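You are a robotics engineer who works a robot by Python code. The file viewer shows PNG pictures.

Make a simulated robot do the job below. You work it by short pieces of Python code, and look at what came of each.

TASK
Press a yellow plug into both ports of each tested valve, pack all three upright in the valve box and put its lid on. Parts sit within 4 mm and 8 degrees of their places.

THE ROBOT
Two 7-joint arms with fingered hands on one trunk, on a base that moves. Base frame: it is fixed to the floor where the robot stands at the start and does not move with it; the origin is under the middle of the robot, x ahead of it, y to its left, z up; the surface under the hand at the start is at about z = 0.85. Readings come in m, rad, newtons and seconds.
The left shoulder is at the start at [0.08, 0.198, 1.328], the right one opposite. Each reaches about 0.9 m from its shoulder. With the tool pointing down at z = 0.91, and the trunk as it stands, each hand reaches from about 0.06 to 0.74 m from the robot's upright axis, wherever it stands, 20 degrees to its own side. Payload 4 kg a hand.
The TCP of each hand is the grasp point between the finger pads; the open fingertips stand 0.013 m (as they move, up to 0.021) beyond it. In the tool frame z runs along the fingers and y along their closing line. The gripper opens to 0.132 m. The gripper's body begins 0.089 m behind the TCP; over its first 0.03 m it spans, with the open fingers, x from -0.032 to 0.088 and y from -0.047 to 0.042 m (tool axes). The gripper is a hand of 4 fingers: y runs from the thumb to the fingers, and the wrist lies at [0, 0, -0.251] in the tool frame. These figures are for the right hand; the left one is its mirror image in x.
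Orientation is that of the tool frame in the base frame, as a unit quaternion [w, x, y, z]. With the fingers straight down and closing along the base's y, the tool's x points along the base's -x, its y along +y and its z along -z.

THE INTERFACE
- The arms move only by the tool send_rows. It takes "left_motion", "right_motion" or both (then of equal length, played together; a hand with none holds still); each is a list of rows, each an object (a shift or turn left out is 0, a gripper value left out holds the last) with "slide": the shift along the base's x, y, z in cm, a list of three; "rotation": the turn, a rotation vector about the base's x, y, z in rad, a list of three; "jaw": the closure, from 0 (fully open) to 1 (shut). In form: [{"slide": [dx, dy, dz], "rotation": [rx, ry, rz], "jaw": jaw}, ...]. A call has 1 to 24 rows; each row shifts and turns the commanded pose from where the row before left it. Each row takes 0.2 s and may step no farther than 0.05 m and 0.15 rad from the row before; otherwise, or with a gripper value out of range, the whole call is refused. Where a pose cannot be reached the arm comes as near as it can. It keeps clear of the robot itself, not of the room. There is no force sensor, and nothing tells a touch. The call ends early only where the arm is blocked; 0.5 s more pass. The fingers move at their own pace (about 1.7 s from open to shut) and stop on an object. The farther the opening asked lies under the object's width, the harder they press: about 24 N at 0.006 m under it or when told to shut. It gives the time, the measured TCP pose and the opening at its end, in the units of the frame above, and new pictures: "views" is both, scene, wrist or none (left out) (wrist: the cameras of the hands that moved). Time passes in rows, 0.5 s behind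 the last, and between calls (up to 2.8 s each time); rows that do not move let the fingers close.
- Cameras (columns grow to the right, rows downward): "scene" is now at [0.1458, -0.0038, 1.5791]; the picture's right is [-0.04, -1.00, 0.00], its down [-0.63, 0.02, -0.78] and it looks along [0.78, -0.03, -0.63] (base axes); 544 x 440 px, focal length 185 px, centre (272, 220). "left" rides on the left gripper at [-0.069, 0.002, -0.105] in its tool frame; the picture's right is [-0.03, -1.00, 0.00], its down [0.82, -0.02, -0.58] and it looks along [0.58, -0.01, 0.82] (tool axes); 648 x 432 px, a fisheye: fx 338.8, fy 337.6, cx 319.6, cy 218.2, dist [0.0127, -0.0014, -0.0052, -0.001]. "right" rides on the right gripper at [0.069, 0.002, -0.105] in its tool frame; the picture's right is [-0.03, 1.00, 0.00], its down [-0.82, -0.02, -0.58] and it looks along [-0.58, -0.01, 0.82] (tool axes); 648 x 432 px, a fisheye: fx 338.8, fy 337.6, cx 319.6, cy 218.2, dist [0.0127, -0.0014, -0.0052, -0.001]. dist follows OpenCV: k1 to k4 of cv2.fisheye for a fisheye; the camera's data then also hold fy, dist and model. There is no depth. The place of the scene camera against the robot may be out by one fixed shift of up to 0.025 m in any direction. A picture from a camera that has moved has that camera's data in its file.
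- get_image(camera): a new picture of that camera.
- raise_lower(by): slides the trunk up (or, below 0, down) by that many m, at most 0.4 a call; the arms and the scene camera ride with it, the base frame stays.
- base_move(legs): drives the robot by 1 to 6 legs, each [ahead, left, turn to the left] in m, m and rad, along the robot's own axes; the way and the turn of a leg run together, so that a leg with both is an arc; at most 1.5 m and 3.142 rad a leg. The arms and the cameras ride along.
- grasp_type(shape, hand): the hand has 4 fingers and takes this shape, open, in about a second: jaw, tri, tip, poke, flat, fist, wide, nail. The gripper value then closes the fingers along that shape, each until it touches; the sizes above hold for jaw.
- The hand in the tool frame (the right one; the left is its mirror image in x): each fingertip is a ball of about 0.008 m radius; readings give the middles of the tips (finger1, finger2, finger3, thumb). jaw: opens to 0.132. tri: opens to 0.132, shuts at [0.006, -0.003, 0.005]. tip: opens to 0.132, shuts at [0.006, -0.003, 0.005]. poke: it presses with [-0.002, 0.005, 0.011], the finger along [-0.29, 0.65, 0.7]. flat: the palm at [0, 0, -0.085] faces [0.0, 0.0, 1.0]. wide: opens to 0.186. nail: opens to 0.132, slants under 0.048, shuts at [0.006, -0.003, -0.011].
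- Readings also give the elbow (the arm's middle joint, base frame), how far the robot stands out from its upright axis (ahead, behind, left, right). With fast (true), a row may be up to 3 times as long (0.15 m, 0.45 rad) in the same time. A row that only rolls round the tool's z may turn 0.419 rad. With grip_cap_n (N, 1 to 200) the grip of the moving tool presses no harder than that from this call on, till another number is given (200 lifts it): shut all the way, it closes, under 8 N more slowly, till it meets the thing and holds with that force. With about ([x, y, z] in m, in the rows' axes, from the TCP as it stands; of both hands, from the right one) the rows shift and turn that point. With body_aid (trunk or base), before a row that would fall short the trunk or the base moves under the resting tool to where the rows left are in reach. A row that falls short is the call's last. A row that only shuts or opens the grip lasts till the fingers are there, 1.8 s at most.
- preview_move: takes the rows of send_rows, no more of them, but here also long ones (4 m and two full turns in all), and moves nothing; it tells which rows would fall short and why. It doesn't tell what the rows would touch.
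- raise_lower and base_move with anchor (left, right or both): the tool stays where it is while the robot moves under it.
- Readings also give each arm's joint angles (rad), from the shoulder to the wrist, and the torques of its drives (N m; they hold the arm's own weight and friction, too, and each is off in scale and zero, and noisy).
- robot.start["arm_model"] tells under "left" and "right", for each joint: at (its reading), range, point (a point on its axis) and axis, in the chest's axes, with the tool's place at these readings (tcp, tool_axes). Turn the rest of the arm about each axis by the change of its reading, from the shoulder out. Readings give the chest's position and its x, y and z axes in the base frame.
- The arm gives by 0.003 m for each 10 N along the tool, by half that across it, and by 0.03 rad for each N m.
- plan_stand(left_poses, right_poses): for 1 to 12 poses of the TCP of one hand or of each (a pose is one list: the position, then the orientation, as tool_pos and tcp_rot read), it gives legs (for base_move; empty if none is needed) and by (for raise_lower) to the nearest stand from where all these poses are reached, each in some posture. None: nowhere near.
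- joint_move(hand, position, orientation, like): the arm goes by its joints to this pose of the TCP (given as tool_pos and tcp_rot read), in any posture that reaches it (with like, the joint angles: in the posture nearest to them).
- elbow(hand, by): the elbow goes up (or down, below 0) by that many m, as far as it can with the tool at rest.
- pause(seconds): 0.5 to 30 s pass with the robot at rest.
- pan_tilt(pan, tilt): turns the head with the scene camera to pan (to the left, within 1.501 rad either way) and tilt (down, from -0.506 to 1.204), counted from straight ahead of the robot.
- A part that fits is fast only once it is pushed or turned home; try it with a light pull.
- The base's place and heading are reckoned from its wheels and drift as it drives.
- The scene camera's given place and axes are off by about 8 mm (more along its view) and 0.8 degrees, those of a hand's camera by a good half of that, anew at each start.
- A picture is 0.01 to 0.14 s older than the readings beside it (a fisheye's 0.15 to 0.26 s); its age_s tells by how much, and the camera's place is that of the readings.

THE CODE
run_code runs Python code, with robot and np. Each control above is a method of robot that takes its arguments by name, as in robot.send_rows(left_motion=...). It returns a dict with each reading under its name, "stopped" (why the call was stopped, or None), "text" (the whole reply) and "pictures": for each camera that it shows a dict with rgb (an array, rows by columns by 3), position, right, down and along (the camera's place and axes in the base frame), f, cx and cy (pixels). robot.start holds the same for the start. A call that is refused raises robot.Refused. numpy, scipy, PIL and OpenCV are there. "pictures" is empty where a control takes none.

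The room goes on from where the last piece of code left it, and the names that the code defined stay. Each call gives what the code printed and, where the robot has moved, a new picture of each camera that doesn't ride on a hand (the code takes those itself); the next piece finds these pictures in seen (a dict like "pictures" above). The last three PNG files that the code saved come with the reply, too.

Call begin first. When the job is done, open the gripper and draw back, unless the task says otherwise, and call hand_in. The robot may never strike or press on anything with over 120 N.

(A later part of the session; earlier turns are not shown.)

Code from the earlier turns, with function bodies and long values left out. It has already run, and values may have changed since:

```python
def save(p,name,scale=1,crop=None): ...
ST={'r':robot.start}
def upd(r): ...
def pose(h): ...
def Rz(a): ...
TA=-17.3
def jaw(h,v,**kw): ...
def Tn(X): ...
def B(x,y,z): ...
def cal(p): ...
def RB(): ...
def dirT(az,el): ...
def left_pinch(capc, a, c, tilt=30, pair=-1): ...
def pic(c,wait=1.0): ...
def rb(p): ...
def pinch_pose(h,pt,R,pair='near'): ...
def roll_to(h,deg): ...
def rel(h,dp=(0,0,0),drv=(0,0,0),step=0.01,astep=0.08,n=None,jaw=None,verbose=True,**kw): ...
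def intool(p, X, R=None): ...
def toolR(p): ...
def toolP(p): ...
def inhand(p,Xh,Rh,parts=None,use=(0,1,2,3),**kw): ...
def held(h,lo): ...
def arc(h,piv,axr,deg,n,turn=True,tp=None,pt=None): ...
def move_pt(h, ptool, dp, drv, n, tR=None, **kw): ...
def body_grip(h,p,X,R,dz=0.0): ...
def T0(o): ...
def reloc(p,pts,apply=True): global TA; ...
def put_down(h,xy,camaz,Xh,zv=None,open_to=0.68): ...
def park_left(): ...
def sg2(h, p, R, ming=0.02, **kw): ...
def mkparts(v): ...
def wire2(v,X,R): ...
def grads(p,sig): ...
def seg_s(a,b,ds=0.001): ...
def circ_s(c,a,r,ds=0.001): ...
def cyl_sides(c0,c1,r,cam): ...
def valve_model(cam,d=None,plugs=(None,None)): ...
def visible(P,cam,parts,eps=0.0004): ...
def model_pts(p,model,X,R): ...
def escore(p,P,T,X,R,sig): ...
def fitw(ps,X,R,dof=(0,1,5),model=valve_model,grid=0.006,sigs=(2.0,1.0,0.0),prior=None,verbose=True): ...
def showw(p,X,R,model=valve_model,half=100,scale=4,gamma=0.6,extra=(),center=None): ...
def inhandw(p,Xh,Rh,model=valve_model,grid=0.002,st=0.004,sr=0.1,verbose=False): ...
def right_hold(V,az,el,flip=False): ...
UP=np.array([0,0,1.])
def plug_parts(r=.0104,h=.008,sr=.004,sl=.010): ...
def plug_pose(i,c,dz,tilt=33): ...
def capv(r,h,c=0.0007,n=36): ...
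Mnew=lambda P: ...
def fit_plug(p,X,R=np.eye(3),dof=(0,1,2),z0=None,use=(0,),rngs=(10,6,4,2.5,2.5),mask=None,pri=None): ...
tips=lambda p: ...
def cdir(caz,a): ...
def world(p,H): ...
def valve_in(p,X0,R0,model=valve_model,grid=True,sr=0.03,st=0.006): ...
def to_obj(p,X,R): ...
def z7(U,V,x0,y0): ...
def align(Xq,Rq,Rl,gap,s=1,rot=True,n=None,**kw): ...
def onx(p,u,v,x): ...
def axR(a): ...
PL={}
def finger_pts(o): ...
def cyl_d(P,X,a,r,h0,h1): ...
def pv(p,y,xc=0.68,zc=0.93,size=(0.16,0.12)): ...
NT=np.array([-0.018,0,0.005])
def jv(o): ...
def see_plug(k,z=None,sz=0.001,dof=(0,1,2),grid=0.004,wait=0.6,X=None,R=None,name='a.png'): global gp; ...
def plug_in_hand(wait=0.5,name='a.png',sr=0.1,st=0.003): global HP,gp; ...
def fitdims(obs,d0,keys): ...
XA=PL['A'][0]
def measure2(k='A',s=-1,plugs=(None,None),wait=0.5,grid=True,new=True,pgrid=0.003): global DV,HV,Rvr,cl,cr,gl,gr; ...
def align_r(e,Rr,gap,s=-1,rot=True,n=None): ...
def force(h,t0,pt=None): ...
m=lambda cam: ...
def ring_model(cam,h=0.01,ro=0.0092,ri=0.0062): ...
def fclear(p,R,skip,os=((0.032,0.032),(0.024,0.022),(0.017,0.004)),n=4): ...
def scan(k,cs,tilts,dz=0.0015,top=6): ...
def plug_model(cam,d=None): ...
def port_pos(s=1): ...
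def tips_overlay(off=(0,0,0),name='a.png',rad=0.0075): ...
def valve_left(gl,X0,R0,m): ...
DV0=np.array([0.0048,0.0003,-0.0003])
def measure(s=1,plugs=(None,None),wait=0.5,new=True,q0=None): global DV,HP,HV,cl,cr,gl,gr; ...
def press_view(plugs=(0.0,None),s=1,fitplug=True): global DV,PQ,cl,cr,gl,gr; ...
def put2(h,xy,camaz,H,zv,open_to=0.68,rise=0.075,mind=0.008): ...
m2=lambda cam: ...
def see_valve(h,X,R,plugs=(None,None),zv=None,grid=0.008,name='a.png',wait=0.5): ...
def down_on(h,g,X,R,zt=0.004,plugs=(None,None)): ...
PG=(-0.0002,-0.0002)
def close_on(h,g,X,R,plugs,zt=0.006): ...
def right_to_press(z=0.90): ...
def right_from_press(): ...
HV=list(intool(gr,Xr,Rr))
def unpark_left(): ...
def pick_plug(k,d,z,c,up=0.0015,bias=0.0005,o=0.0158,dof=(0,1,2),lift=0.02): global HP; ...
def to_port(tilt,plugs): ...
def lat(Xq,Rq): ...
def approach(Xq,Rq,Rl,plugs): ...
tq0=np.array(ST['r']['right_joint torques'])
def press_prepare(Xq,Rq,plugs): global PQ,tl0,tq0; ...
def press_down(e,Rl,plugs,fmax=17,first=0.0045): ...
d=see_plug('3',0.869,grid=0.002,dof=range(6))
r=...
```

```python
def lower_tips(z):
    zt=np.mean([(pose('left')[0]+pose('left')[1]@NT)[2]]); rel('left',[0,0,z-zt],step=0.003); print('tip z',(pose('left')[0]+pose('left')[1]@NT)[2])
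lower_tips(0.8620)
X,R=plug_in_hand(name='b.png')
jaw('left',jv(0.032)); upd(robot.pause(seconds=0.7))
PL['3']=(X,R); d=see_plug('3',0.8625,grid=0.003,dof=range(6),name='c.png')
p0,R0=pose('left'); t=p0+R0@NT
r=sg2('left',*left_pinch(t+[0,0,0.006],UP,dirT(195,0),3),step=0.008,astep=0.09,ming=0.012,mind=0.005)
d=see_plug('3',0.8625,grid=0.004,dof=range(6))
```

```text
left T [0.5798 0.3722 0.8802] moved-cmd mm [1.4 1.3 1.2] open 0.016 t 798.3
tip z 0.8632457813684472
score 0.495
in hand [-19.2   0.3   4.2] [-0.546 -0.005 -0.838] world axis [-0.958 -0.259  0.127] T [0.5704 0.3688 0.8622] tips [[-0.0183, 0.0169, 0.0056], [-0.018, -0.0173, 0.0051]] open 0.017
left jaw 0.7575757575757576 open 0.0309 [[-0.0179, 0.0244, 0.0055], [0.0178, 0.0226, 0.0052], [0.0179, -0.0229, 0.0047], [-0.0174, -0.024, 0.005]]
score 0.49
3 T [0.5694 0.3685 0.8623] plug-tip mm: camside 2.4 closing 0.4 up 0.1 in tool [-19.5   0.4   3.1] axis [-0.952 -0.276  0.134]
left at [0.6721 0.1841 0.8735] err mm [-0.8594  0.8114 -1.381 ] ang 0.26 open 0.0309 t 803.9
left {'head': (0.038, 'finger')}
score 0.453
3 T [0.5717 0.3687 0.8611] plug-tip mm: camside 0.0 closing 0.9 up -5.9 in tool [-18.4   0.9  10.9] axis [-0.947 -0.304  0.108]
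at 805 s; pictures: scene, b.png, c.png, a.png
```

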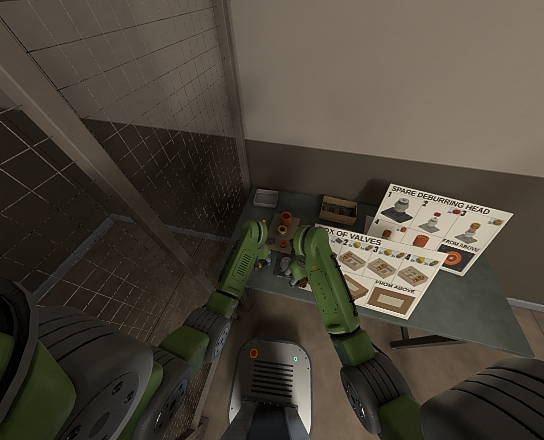

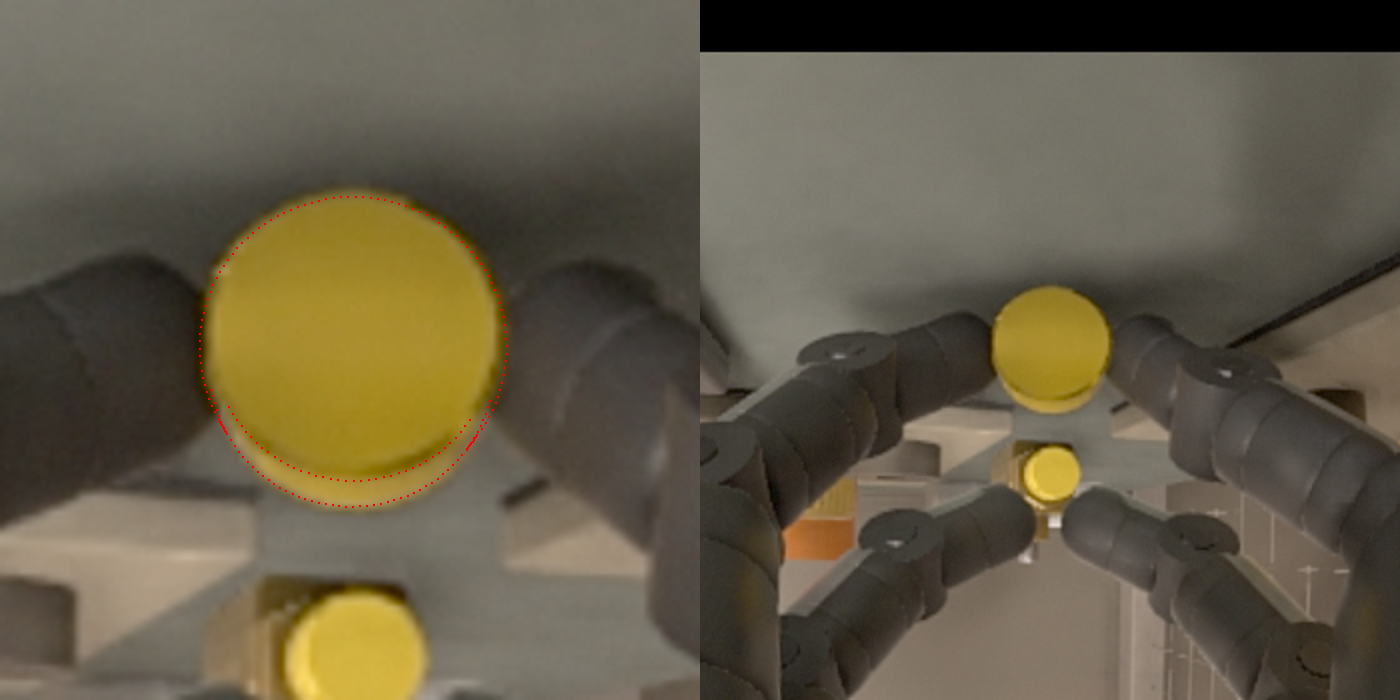

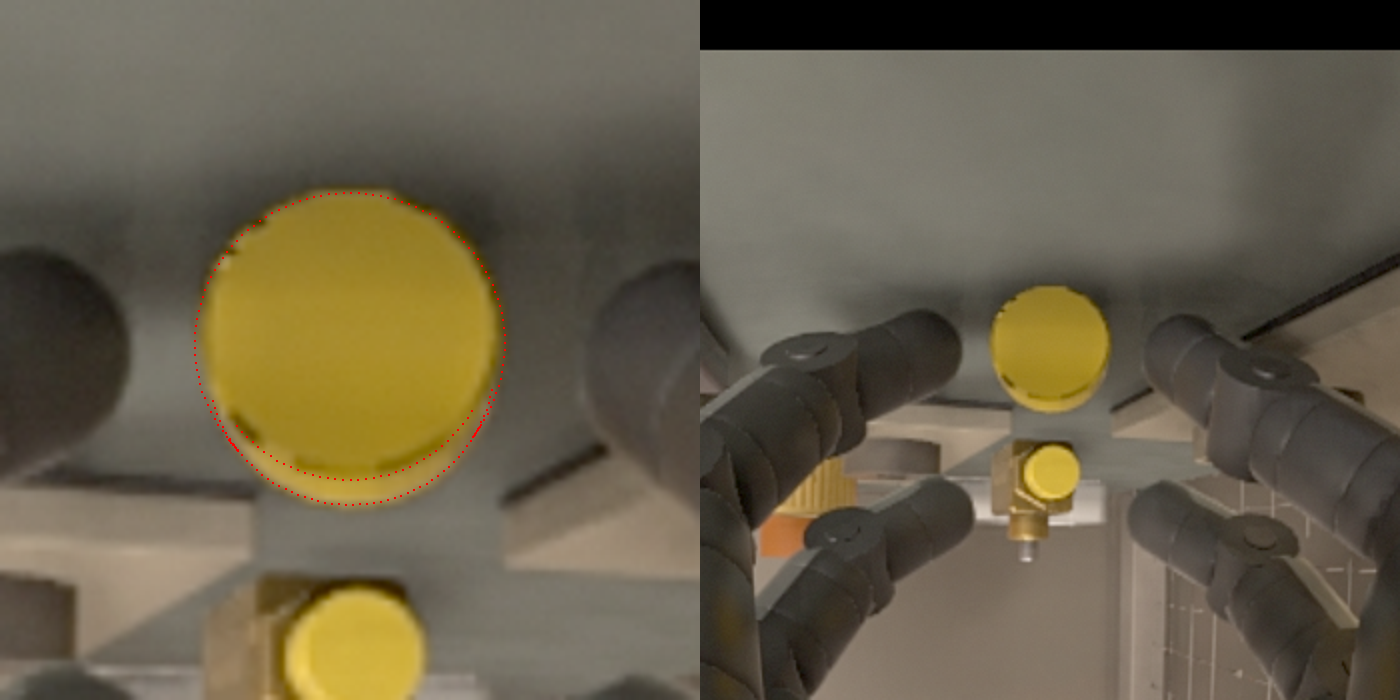

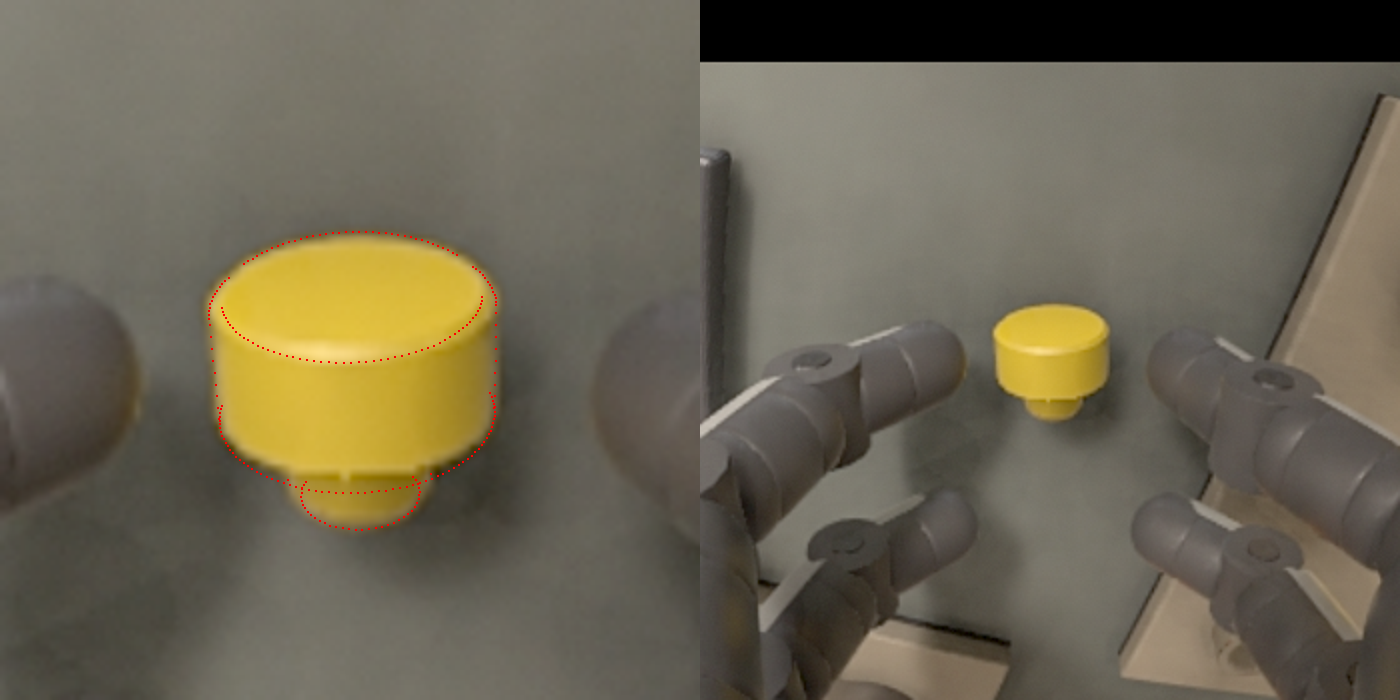

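```python
PL['3']=(PL['3'][0],axR(dirT(196,0)))
d=see_plug('3',0.8622,grid=0.002,dof=(0,1,2,5),wait=0)
X,R=pick_plug('3',d,0.8622,195,up=0.0003,bias=0.0,o=0.0165,dof=(0,1,2,5),lift=0.004)
r=sg2('left',*left_pinch(B(0.568,0.372,0.873),UP,dirT(195,0),30),step=0.008,astep=0.08,ming=0.012,mind=0.005)
if r is not None: r=sg2('left',*left_pinch(B(0.566,0.372,0.871),UP,dirT(195,0),61),step=0.008,astep=0.08,ming=0.012,mind=0.005)
X,R=plug_in_hand(name='c.png'); print(Tn(toolP(gp)+toolR(gp)@NT),ST['r']['left_joint angles'])
```

```text
score 0.469
3 T [0.5714 0.3687 0.861 ] plug-tip mm: camside 0.4 closing 0.8 up -6.0 in tool [-18.7   0.8  11. ] axis [-0.954 -0.299  0.   ]
left T [0.5877 0.3741 0.8677] moved-cmd mm [-0.3 -0.6 -0.3] open 0.0309 t 805.4
score 0.497
3 T [0.5707 0.3691 0.8611] plug-tip mm: camside 0.5 closing 0.4 up -0.2 in tool [-18.5   0.4   5.2] axis [-0.952 -0.307  0.   ]
left jaw 0.875 open 0.0172 [[-0.0175, 0.0158, 0.0051], [0.0176, 0.0113, 0.0026], [0.0182, -0.0126, 0.0037], [-0.0175, -0.016, 0.0054]]
left T [0.5891 0.3734 0.8742] moved-cmd mm [ 0.9 -1.1  0.7] open 0.0165 t 809.2
left T [0.5897 0.3726 0.8785] moved-cmd mm [ 0.3 -0.9  0.3] open 0.0152 t 810.3
score 0.496
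in hand [-17.6   0.1   7.1] [-0.997  0.023 -0.078] world axis [-0.96  -0.279  0.023] T [0.5721 0.368  0.8696] tips [[-0.0178, 0.0171, 0.0058], [-0.019, -0.0172, 0.005]] open 0.0186
left at [0.6647 0.1872 0.8868] err mm [-0.321   0.9384  0.4699] ang 0.22 open 0.0171 t 812.5
left {'head': (0.044, 'finger'), 'table': (0.073, 'cam')}
left at [0.6542 0.1879 0.8876] err mm [-0.1859  0.667  -1.5672] ang 0.3 open 0.0161 t 814.4
left {'head': (0.044, 'finger'), 'fence': (0.073, 'mid'), 'table': (0.021, 'cam')}
score 0.328
in hand [-16.5  -0.2   9.8] [-0.996  0.016 -0.088] world axis [-0.534 -0.159 -0.83 ] T [0.5718 0.3741 0.8676] tips [[-0.0178, 0.0171, 0.0058], [-0.0179, -0.0166, 0.0058]] open 0.0153
[0.5672 0.3727 0.8686] [-0.637, -0.461, 0.101, 1.717, 1.848, 0.883, 2.676]
at 815 s; pictures: scene, b.png, a.png, c.png
```

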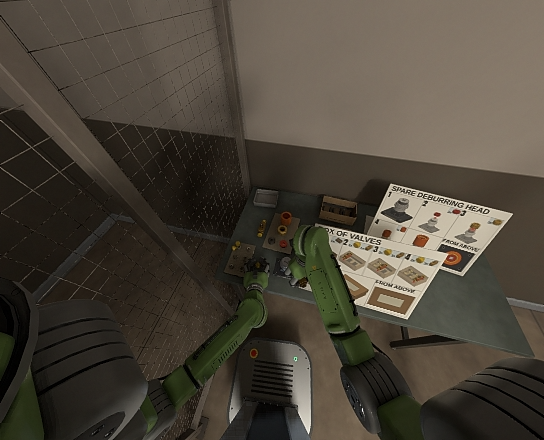

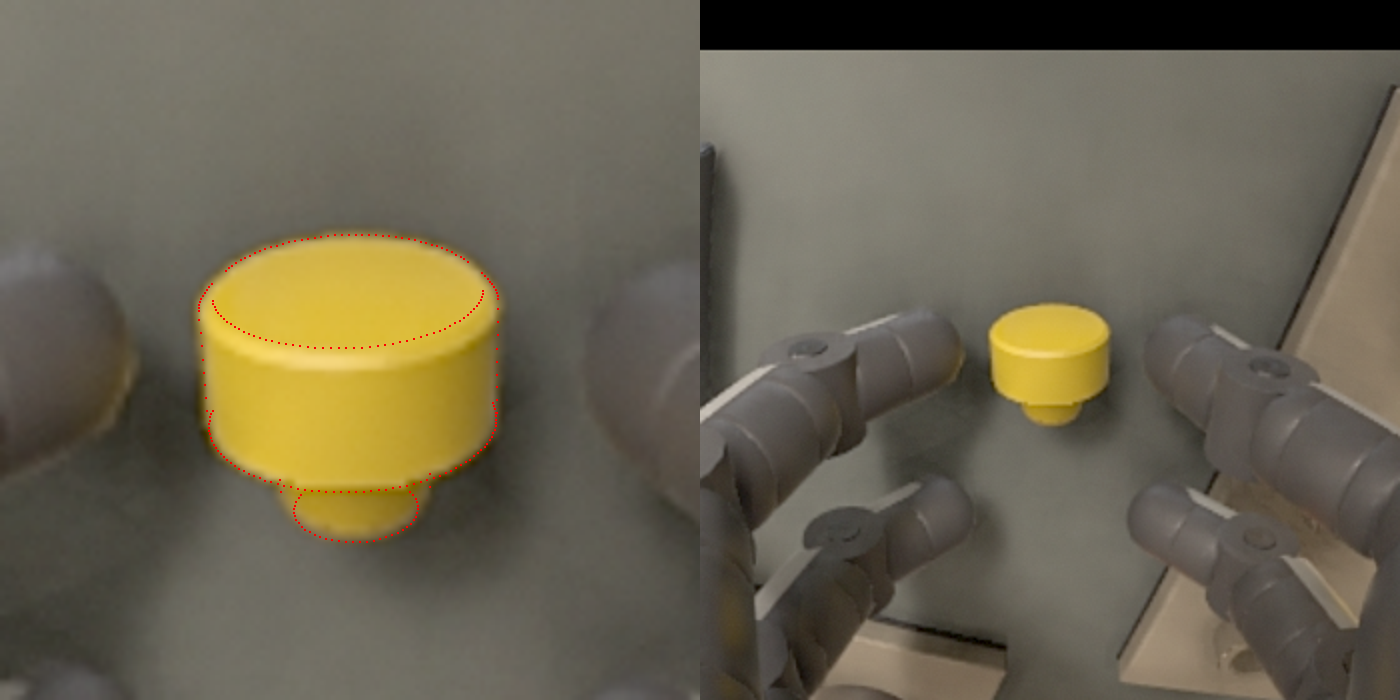

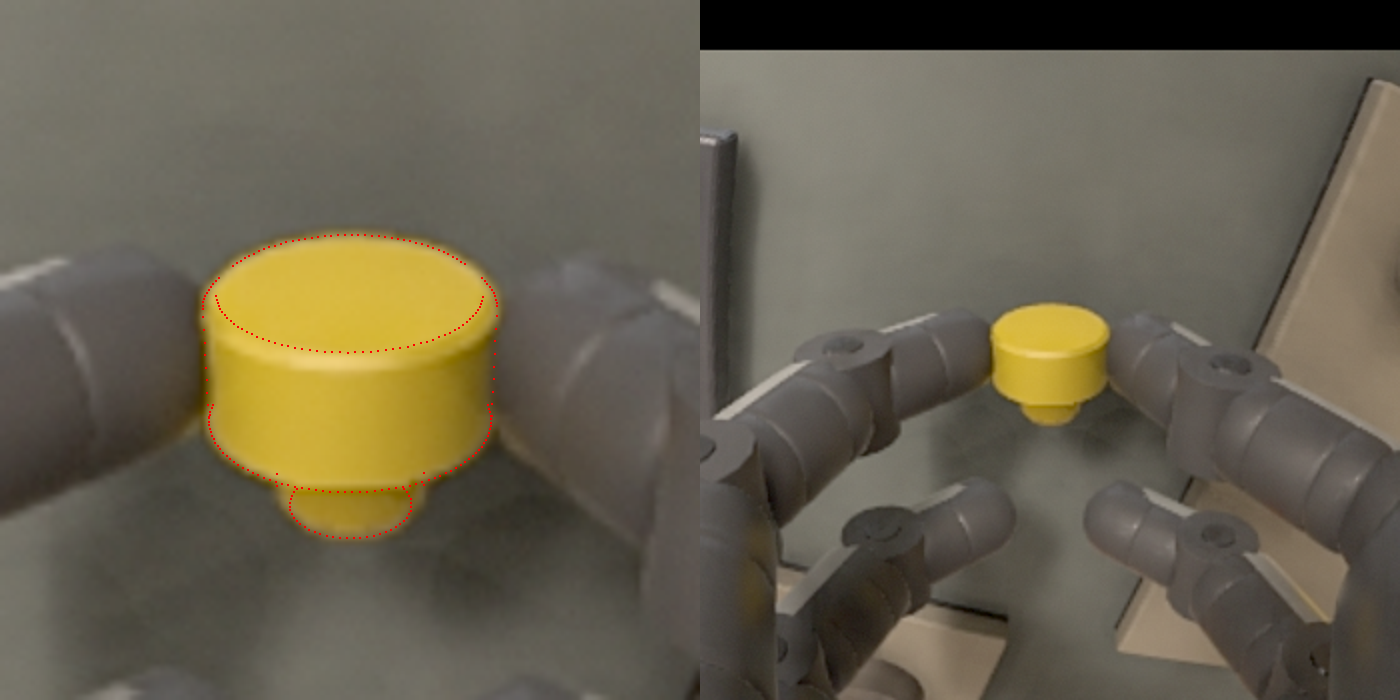

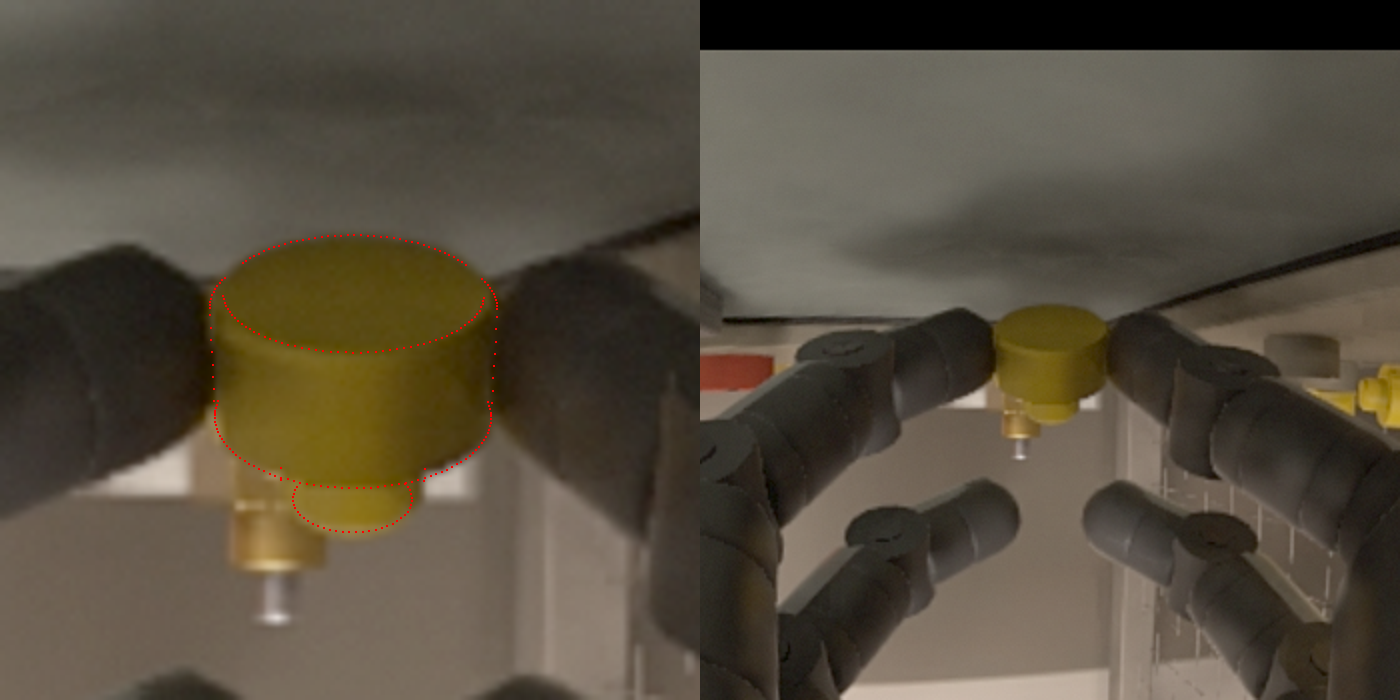

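```python
rel('left',[0,0,-0.0085],n=4); print((pose('left')[0]+pose('left')[1]@NT)[2])
X,R=plug_in_hand(name='b.png')
jaw('left',jv(0.034)); upd(robot.pause(seconds=1.0))
gp=cal(pic('left',0)); save(gp,'c.png',3,crop=(170,40,470,280))
p0,R0=pose('left'); t=p0+R0@NT
rel('left',[0,0,0.03],step=0.008)
r=sg2('left',*left_pinch(t+[0,0,0.04],UP,dirT(185,0),22),step=0.01,astep=0.1,ming=0.012,mind=0.005)
PL['A']=(np.r_[t[:2],0.857]+dirT(195,0)*0.002,axR(-UP))
d=see_plug('A',0.857,sz=0.0005,grid=0.008)
```

```text
left T [0.5703 0.3728 0.8793] moved-cmd mm [ 0.2 -1.3  0.3] open 0.0175 t 816.2
0.8611149593964672
score 0.31
in hand [-16.1  -0.1  10.1] [-0.997  0.009 -0.082] world axis [-0.53  -0.151 -0.834] T [0.5723 0.3744 0.8606] tips [[-0.0179, 0.016, 0.0052], [-0.0175, -0.0159, 0.0047]] open 0.0155
left jaw 0.7424242424242424 open 0.0324 [[-0.0178, 0.025, 0.0059], [0.0183, 0.0245, 0.0041], [0.0173, -0.0249, 0.0057], [-0.0177, -0.0255, 0.0059]]
left T [0.5695 0.3733 0.9097] moved-cmd mm [-0.6  0.7  0.5] open 0.0329 t 820.5
left at [0.6661 0.1837 0.9116] err mm [ 1.5054 -0.2058 -0.7938] ang 0.59 open 0.0329 t 822.5
left {'head': (0.042, 'finger')}
score 0.506
A T [0.5621 0.3724 0.8568] plug-tip mm: camside 5.2 closing -1.1 up -43.0 in tool [-39.3  -1.1  42.7] axis [ 0.  0. -1.]
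at 823 s; pictures: scene, b.png, c.png, a.png
```

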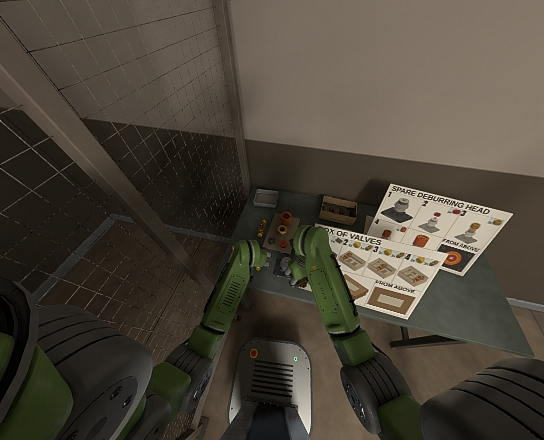

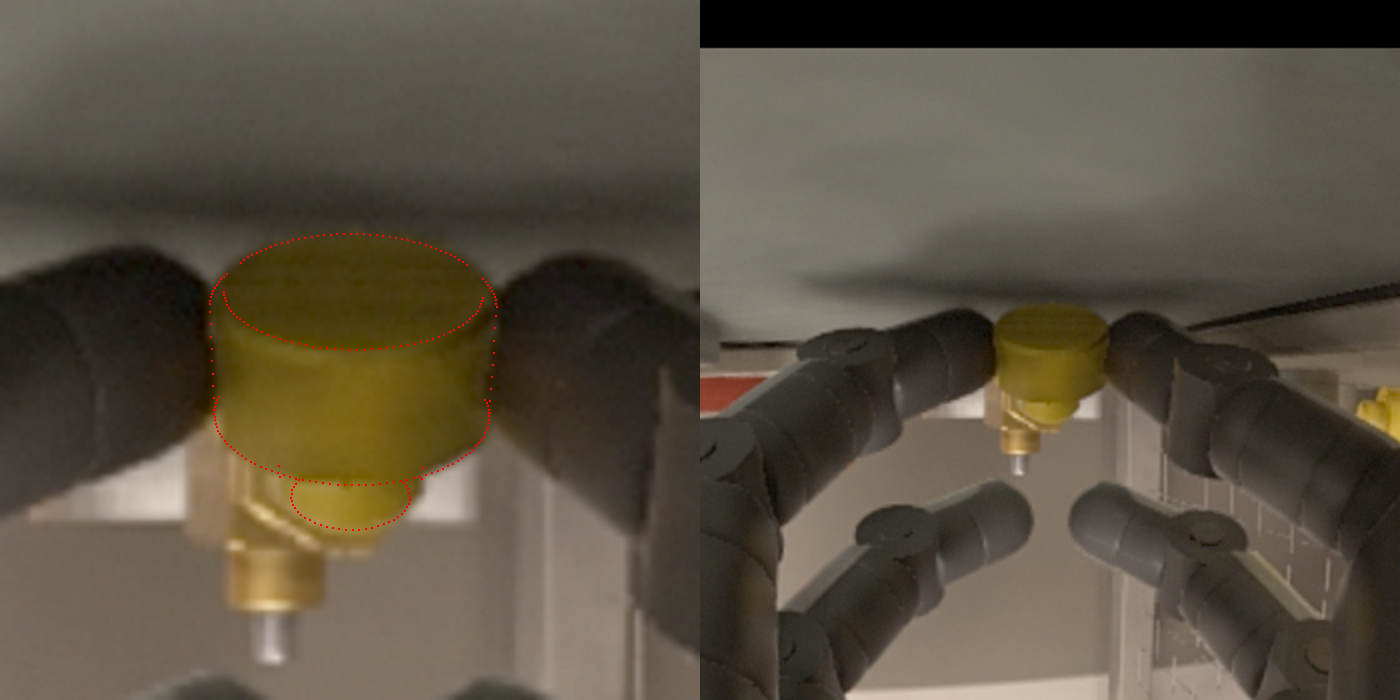

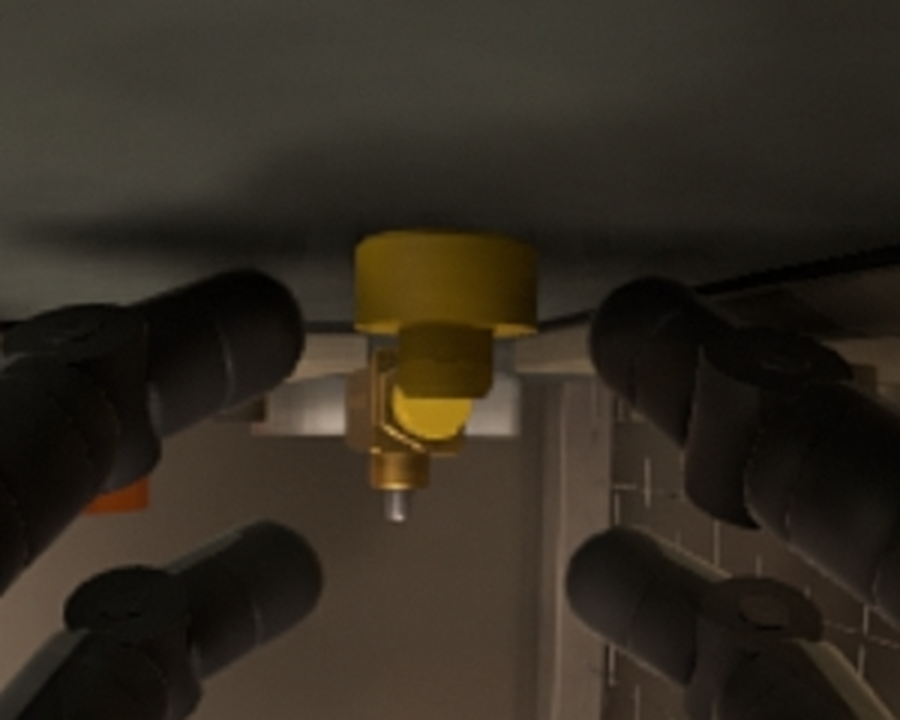

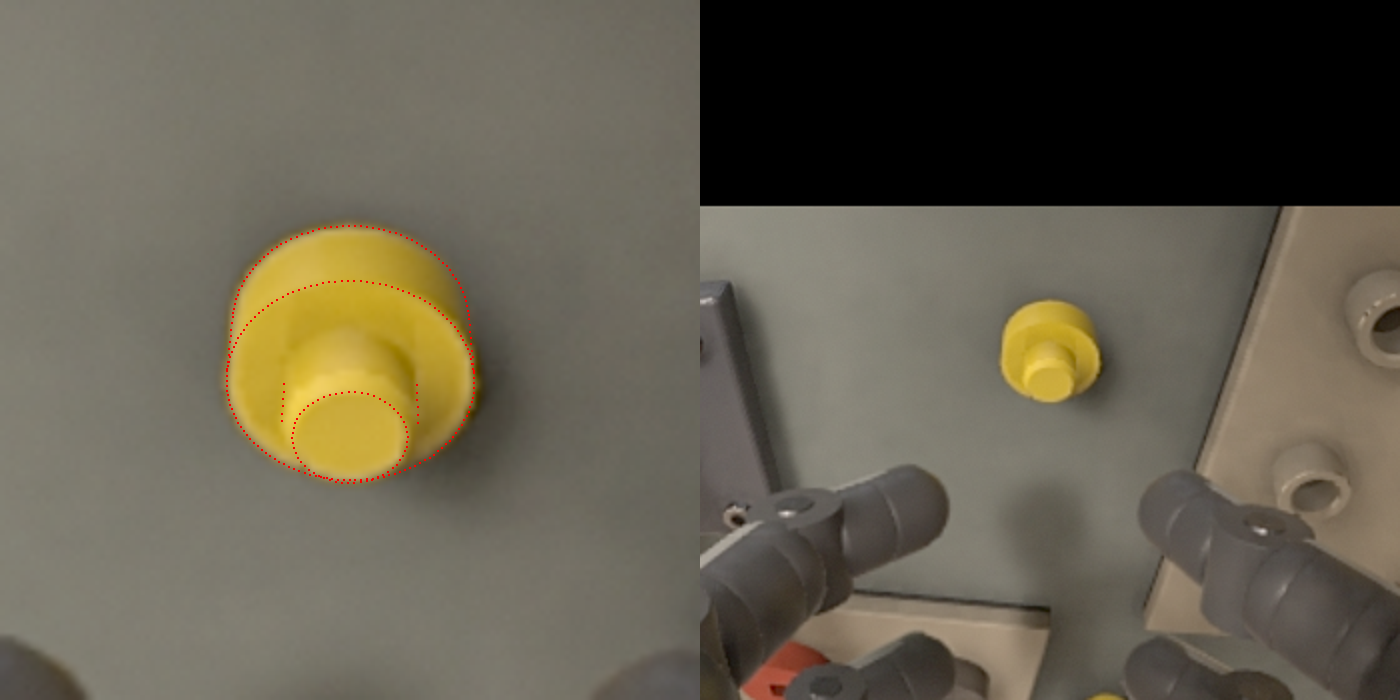

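```python
def setup_lower_press():
    global XA
    XA=PL['A'][0]
    r=sg2('left',*left_pinch(B(0.59,0.44,1.0),UP,dirT(175,0),5),step=0.02,ming=0.012)
    if r is None: return None
    park_left()
    r=right_to_press(0.93)
    if r is None: return None
    r=unpark_left()
    jaw('left',jv(0.06))
    if r is not None: r=sg2('left',*left_pinch(B(0.63,0.45,0.97),UP,dirT(100,0),8),step=0.02,ming=0.012)
    if r is not None: r=sg2('left',*left_pinch(np.r_[XA[:2],0.918]+dirT(45,0)*0.08,UP,dirT(45,0),25),step=0.02,ming=0.012)
    return r
r=setup_lower_press()
DV=DV0.copy(); PU=(None,-0.0003)
if r is not None: e,Rr=measure2(plugs=PU)
```

```text
left at [0.7089 0.2383 1.0077] err mm [-0.5849 -0.1203  1.1502] ang 0.13 open 0.0329 t 824.7
left {}
left at [0.7046 0.2517 1.1207] err mm [-1.2516  0.058   0.7   ] ang 0.09 open 0.0329 t 826.2
left {'fence': (0.078, 'wrist')}
left at [0.7865 0.237  1.2967] err mm [ 1.3291 -0.2046 -3.3   ] ang 0.64 open 0.0329 t 827.6
left {'fence': (0.074, 'wrist')}
right at [0.6366 0.1717 0.9862] err mm [-1.1183  3.4718  1.2   ] ang 0.35 open 0.0243 t 830.6
right {'head': (0.062, 'finger')}
right at [0.6497 0.1788 0.9689] err mm [ 0.4349 -0.0333  0.6757] ang 0.38 open 0.0243 t 832.7
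right {'head': (0.051, 'finger')}
right at [0.6472 0.1782 0.9669] err mm [-0.8039 -0.6423  0.0895] ang 0.09 open 0.0242 t 834.6
right {'head': (0.039, 'finger')}
right at [0.6497 0.1776 0.95  ] err mm [ 2.1182 -1.4814  0.0885] ang 0.26 open 0.0242 t 836.4
right {'head': (0.029, 'finger'), 'table': (0.052, 'palm')}
right at [0.6358 0.1894 0.9301] err mm [-0.2238  0.3983  0.1885] ang 0.26 open 0.0242 t 837.3
right {'head': (0.046, 'finger'), 'table': (0.035, 'palm')}
left at [0.7236 0.2473 1.1015] err mm [-1.3321  1.6524  1.5   ] ang 0.23 open 0.0329 t 839.7
left {'fence': (0.075, 'wrist')}
left at [0.732  0.2474 0.9842] err mm [-1.1545 -1.3998 -2.3498] ang 0.26 open 0.0329 t 841.5
left {'fence': (0.071, 'wrist')}
left jaw 0.5454545454545454 open 0.0588 [[-0.0175, 0.0385, 0.0067], [0.018, 0.0373, 0.005], [0.0174, -0.0386, 0.0044], [-0.0188, -0.0372, 0.0056]]
left at [0.7316 0.2248 0.9778] err mm [-0.6541 -0.8656  0.3435] ang 0.48 open 0.059 t 844.5
left {'fence': (0.05, 'cam')}
left at [0.7059 0.2205 0.9322] err mm [1.1229 1.1042 2.0613] ang 0.6 open 0.059 t 846.5
left {'fence': (0.038, 'wrist')}
score 0.326
score 0.398
DV [ 5.4  0.5 -2.4] HV [-0.6  1.7  4.5] | tip-port [-23.66  -2.07  -4.41] res [array([0.4, 0.1]), array([-0.5,  0.1])] valve axis r/l [0.021 0.003 1.   ] [0.019 0.004 1.   ] z 0.9299
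at 847 s; pictures: scene, a.png
```

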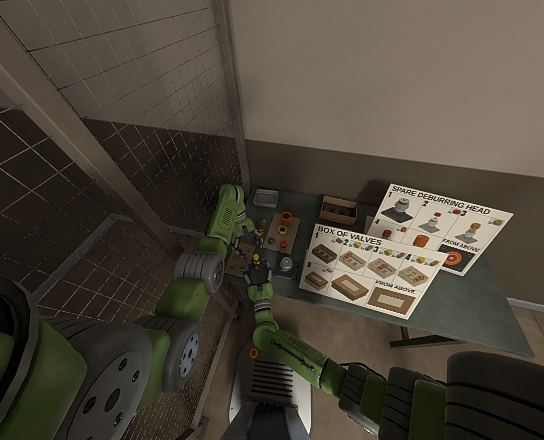

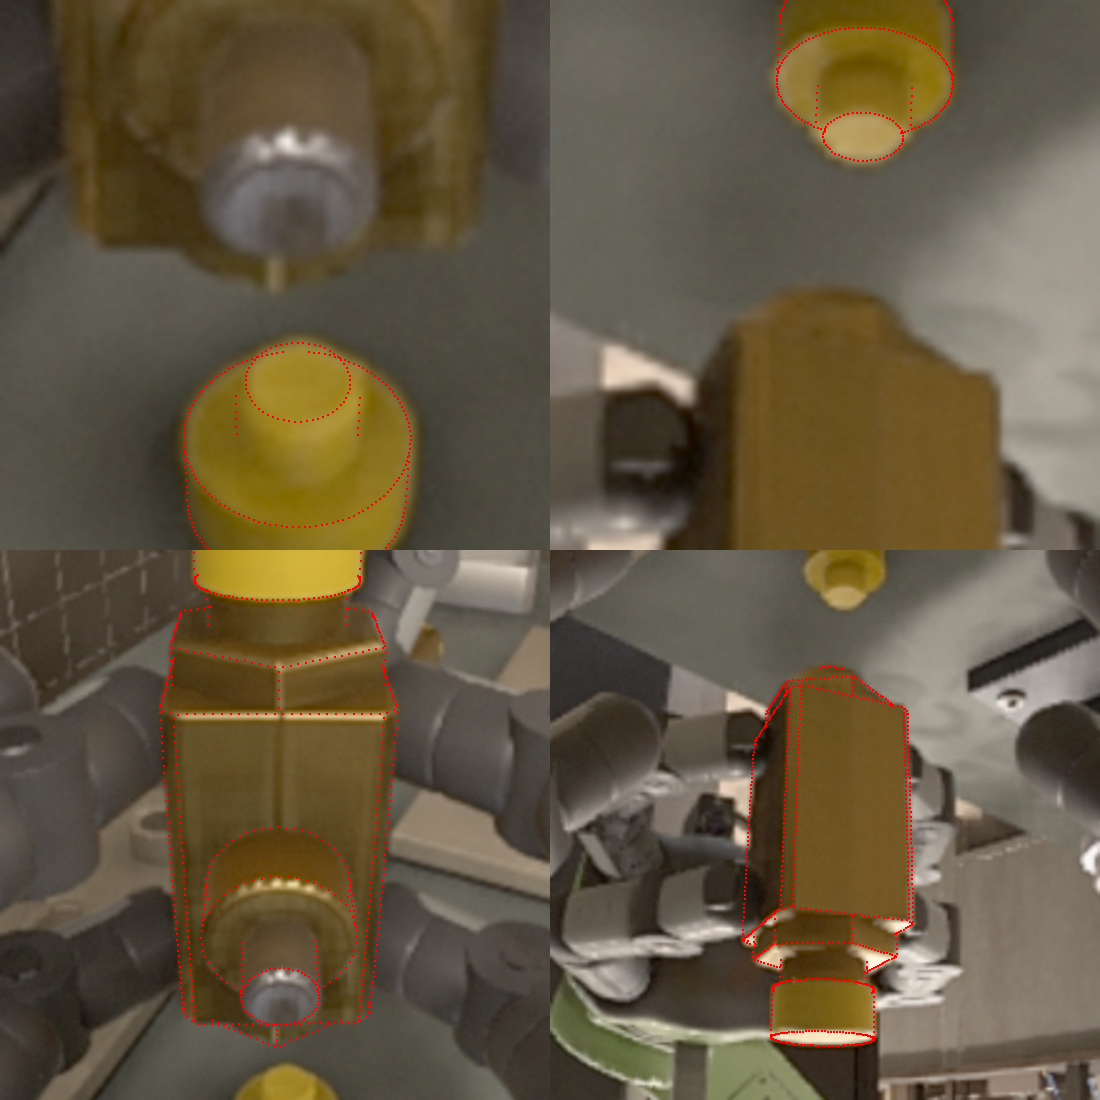

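```python
def approach_lower(e,Rr,plugs):
    align_r(e,Rr,0.006); e,Rr=measure2(plugs=plugs)
    align_r(e*[1,0.8,0.8],Rr,0.002,rot=False); e,Rr=measure2(plugs=plugs,pgrid=0.002)
    for i in range(4):
        if np.hypot(e[1],e[2])<0.0007: break
        rel('right',Rr@np.array([0,e[1],e[2]])*0.7,n=1,verbose=False); e,Rr=measure2(plugs=plugs,pgrid=0.002)
    return e,Rr
e,Rr=approach_lower(e,Rr,PU)
```

```text
score 0.337
score 0.401
DV [ 5.1  0.5 -2.8] HV [-0.7  1.7  4.6] | tip-port [-5.82  0.18 -0.37] res [array([0.3, 0.1]), array([-0.4,  0.1])] valve axis r/l [ 0.007 -0.001  1.   ] [0.004 0.001 1.   ] z 0.9129
score 0.333
score 0.386
DV [ 5.  -0.4 -1.6] HV [-0.5  1.7  4.9] | tip-port [-2.85  0.15 -0.01] res [array([0.2, 0. ]), array([-0.2,  0.1])] valve axis r/l [ 0.006 -0.004  1.   ] [ 0.005 -0.005  1.   ] z 0.9067
at 850 s; pictures: scene, a.png
```

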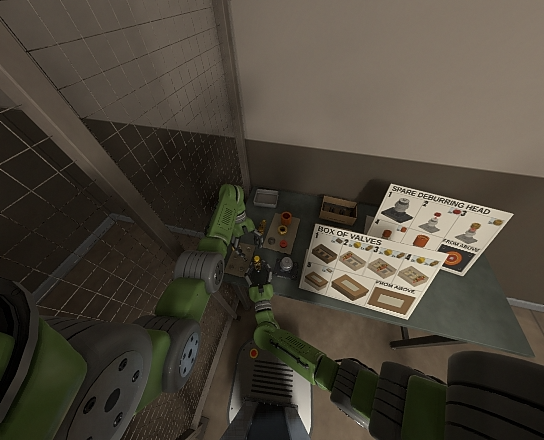

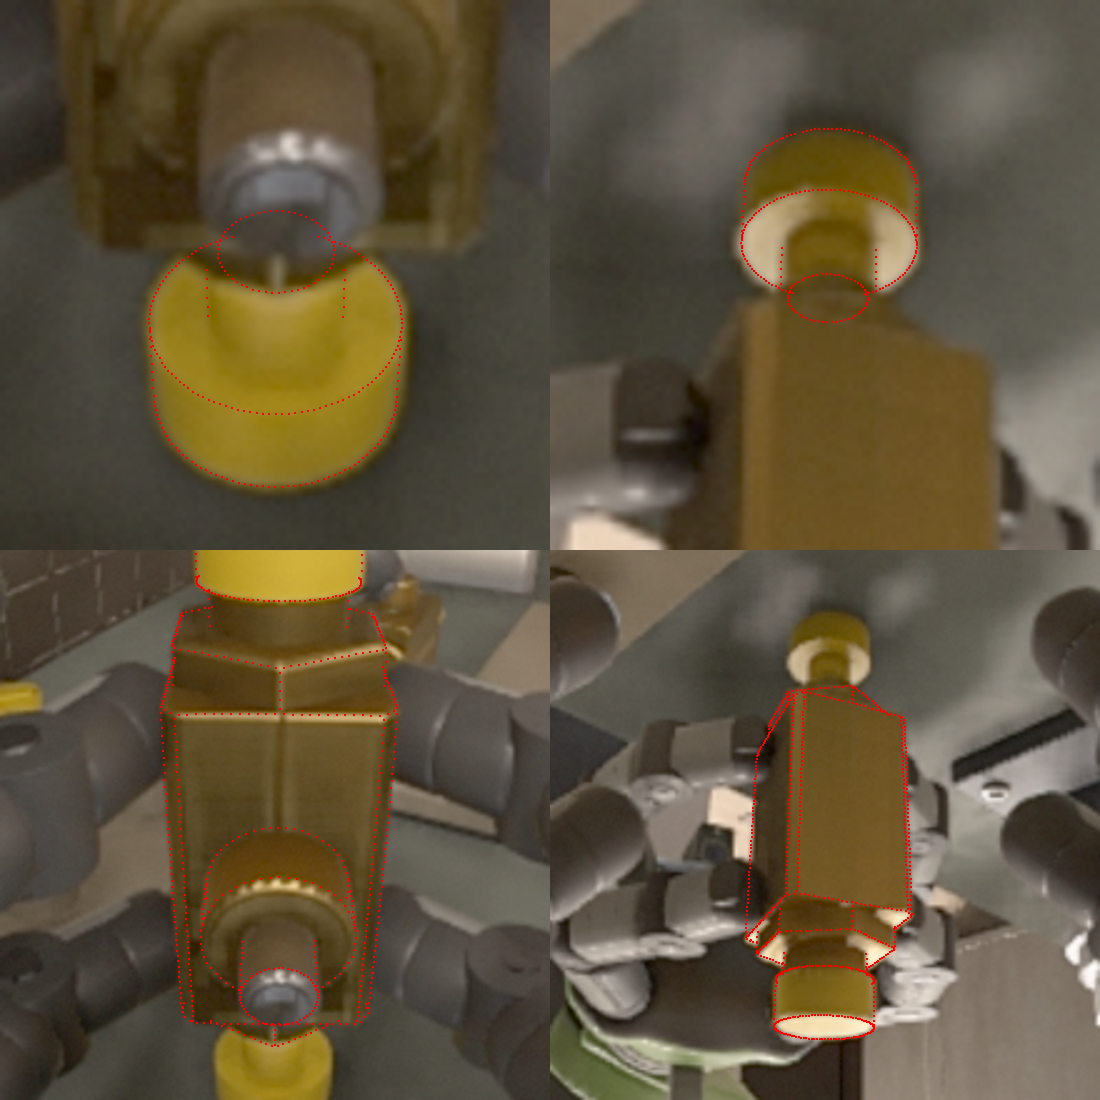

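```python
def press_lower(e,Rr,plugs):
    global tq0
    tq0=np.array(ST['r']['right_joint torques'])
    rel('right',[0,0,e[0]-0.002],n=5,verbose=False); e,Rr=measure2(plugs=plugs,pgrid=0.002); print(force('right',tq0))
    if e[0]<0.0008 or np.hypot(e[1],e[2])>0.0015: print('NOT IN'); return e,Rr
    for i in range(6):
        rel('right',[0,0,-0.003],n=3,verbose=False); e,Rr=measure2(plugs=plugs,pgrid=0.002); F=force('right',tq0); print(F)
        if F[2]>17: break
    return e,Rr
e,Rr=press_lower(e,Rr,PU)
```

```text
score 0.347
score 0.384
DV [ 5.3  0.6 -2. ] HV [-0.5  1.7  4.8] | tip-port [ 1.37  0.52 -0.73] res [array([0., 0.]), array([-0.1,  0. ])] valve axis r/l [ 0.004 -0.007  1.   ] [ 0.004 -0.009  1.   ] z 0.9027
[-0.4  0.8  2. ]
score 0.347
score 0.369
DV [ 5.5 -0.  -1.8] HV [-0.3  1.7  4.8] | tip-port [ 3.24  0.25 -0.79] res [array([0.2, 0.1]), array([-0.3,  0.1])] valve axis r/l [-0.003 -0.009  1.   ] [-0.002 -0.011  1.   ] z 0.9009
[-0.9 -0.4  6.1]
score 0.353
score 0.378
DV [ 4.5  0.1 -1.6] HV [-0.3  1.6  4.8] | tip-port [ 6.4   0.47 -0.32] res [array([0.3, 0.1]), array([-0.5,  0.1])] valve axis r/l [-0.006 -0.016  1.   ] [-0.006 -0.016  1.   ] z 0.8981
[-1.  -1.6  7.6]
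score 0.346
score 0.377
DV [ 5.4 -0.3 -2. ] HV [-0.1  1.7  4.8] | tip-port [ 8.41  0.47 -0.26] res [array([0.1, 0. ]), array([-0.2,  0.1])] valve axis r/l [-0.005 -0.012  1.   ] [-0.005 -0.014  1.   ] z 0.8963
[-1.2 -1.7  9.8]
score 0.35
score 0.383
DV [ 4.6  0.4 -1.5] HV [0.  1.7 4.8] | tip-port [8.45 0.43 0.09] res [array([0.2, 0.1]), array([-0.3,  0.1])] valve axis r/l [-0.011 -0.011  1.   ] [-0.01  -0.012  1.   ] z 0.8961
[-3.2 -2.7 15.6]
score 0.327
score 0.384
DV [ 5.2  0.1 -1.1] HV [0.4 1.7 4.8] | tip-port [8.37 0.1  0.12] res [array([0.4, 0.1]), array([-0.6,  0.2])] valve axis r/l [ 0.003 -0.011  1.   ] [-0.001 -0.01   1.   ] z 0.8953
[-3.8 -3.1 23.1]
at 859 s; pictures: scene, a.png
```

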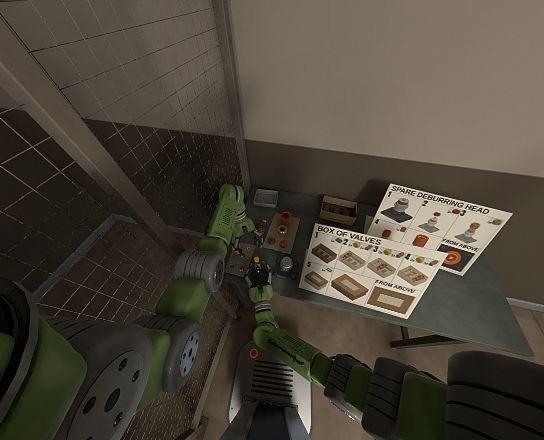

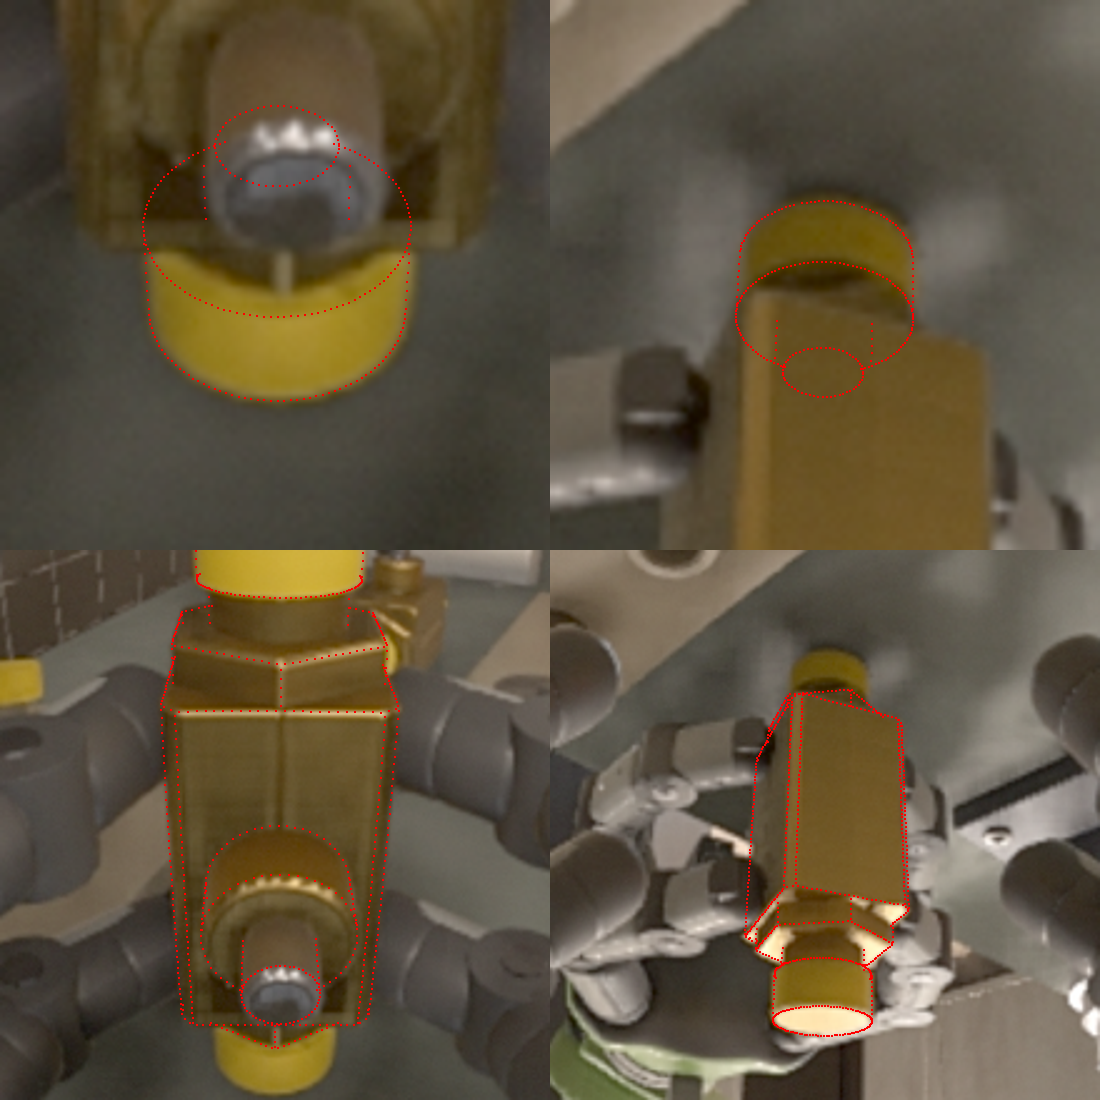

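```python
def finish_valve():
    rel('right',[0,0,0.010],n=4); rel('right',[0,0,0.012],n=3)
    r=sg2('left',*left_pinch(B(0.63,0.45,0.98),UP,dirT(70,0),10),step=0.02,ming=0.012)
    if r is not None: r=sg2('left',*left_pinch(B(0.62,0.46,1.01),UP,dirT(160,0),5),step=0.02,ming=0.012)
    if r is None: return None
    park_left(); r=right_from_press()
    if r is None: return None
    V=put2('right',(0.575,0.362),0,HV,0.870)
    if V is None: return None
    g,X,R=see_valve('right',V[0],Rz(TA),PG); return X,R
del PL['A']
VL=finish_valve()
```

```text
right T [0.5543 0.3692 0.8987] moved-cmd mm [-1.4 -1.2 -6.6] open 0.0241 t 860.1
right T [0.5553 0.3667 0.9106] moved-cmd mm [ 0.3 -2.7 -0.1] open 0.0241 t 861.2
left at [0.7242 0.2282 0.9895] err mm [-0.0235 -1.0652  1.4503] ang 0.24 open 0.059 t 862.4
left {'fence': (0.051, 'cam')}
left at [0.7418 0.2469 1.016 ] err mm [-0.0206  2.3485 -0.5498] ang 0.34 open 0.059 t 865.4
left {'fence': (0.069, 'wrist')}
left at [0.7064 0.2491 1.1198] err mm [ 0.5484 -2.542  -0.2   ] ang 0.43 open 0.059 t 866.9
left {}
left at [0.7847 0.2395 1.3008] err mm [-0.4709  2.2954  0.8   ] ang 0.27 open 0.059 t 869.3
left {'fence': (0.071, 'wrist')}
right T [0.5543 0.3691 0.9499] moved-cmd mm [-0.5  2.2 -0.1] open 0.0241 t 870.6
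right at [0.6511 0.1749 0.9642] err mm [ 0.0643 -0.9754 -2.8359] ang 0.21 open 0.024 t 872.5
right {'head': (0.035, 'finger')}
right at [0.653  0.1767 0.9722] err mm [0.5202 0.909  3.2724] ang 0.29 open 0.0235 t 874.4
right {'head': (0.052, 'finger')}
right at [0.6564 0.1761 0.9647] err mm [ 1.1124 -0.7727 -0.0662] ang 0.19 open 0.0235 t 876.5
right {'head': (0.06, 'finger')}
right at [0.6551 0.1774 0.91  ] err mm [-0.5347  0.4757  0.2405] ang 0.5 open 0.0235 t 877.8
right {'head': (0.035, 'finger')}
right at [0.6543 0.1753 0.8805] err mm [-1.3347 -1.6243 -0.2595] ang 0.28 open 0.0235 t 879.1
right {'head': (0.029, 'finger')}
 z 0.8715 [ 0.  -0.5  0.9]
 z 0.8713 [-0.6  0.2  0.6]
 z 0.8717 [-2.  -2.   6.8]
right jaw 0.68 open 0.0432 [[0.0177, 0.0281, 0.0048], [-0.0181, 0.0285, 0.0047], [-0.0181, -0.0293, 0.0051], [0.0177, -0.0289, 0.0047]]
right T [0.5746 0.3643 0.9496] moved-cmd mm [2.1 0.7 1.1] open 0.0437 t 884.8
score 0.395
valve T [0.5734 0.3616 0.87  ] az -0.9 in tool [-2.3  2.1 79.3]
at 885 s; pictures: scene, a.png
```

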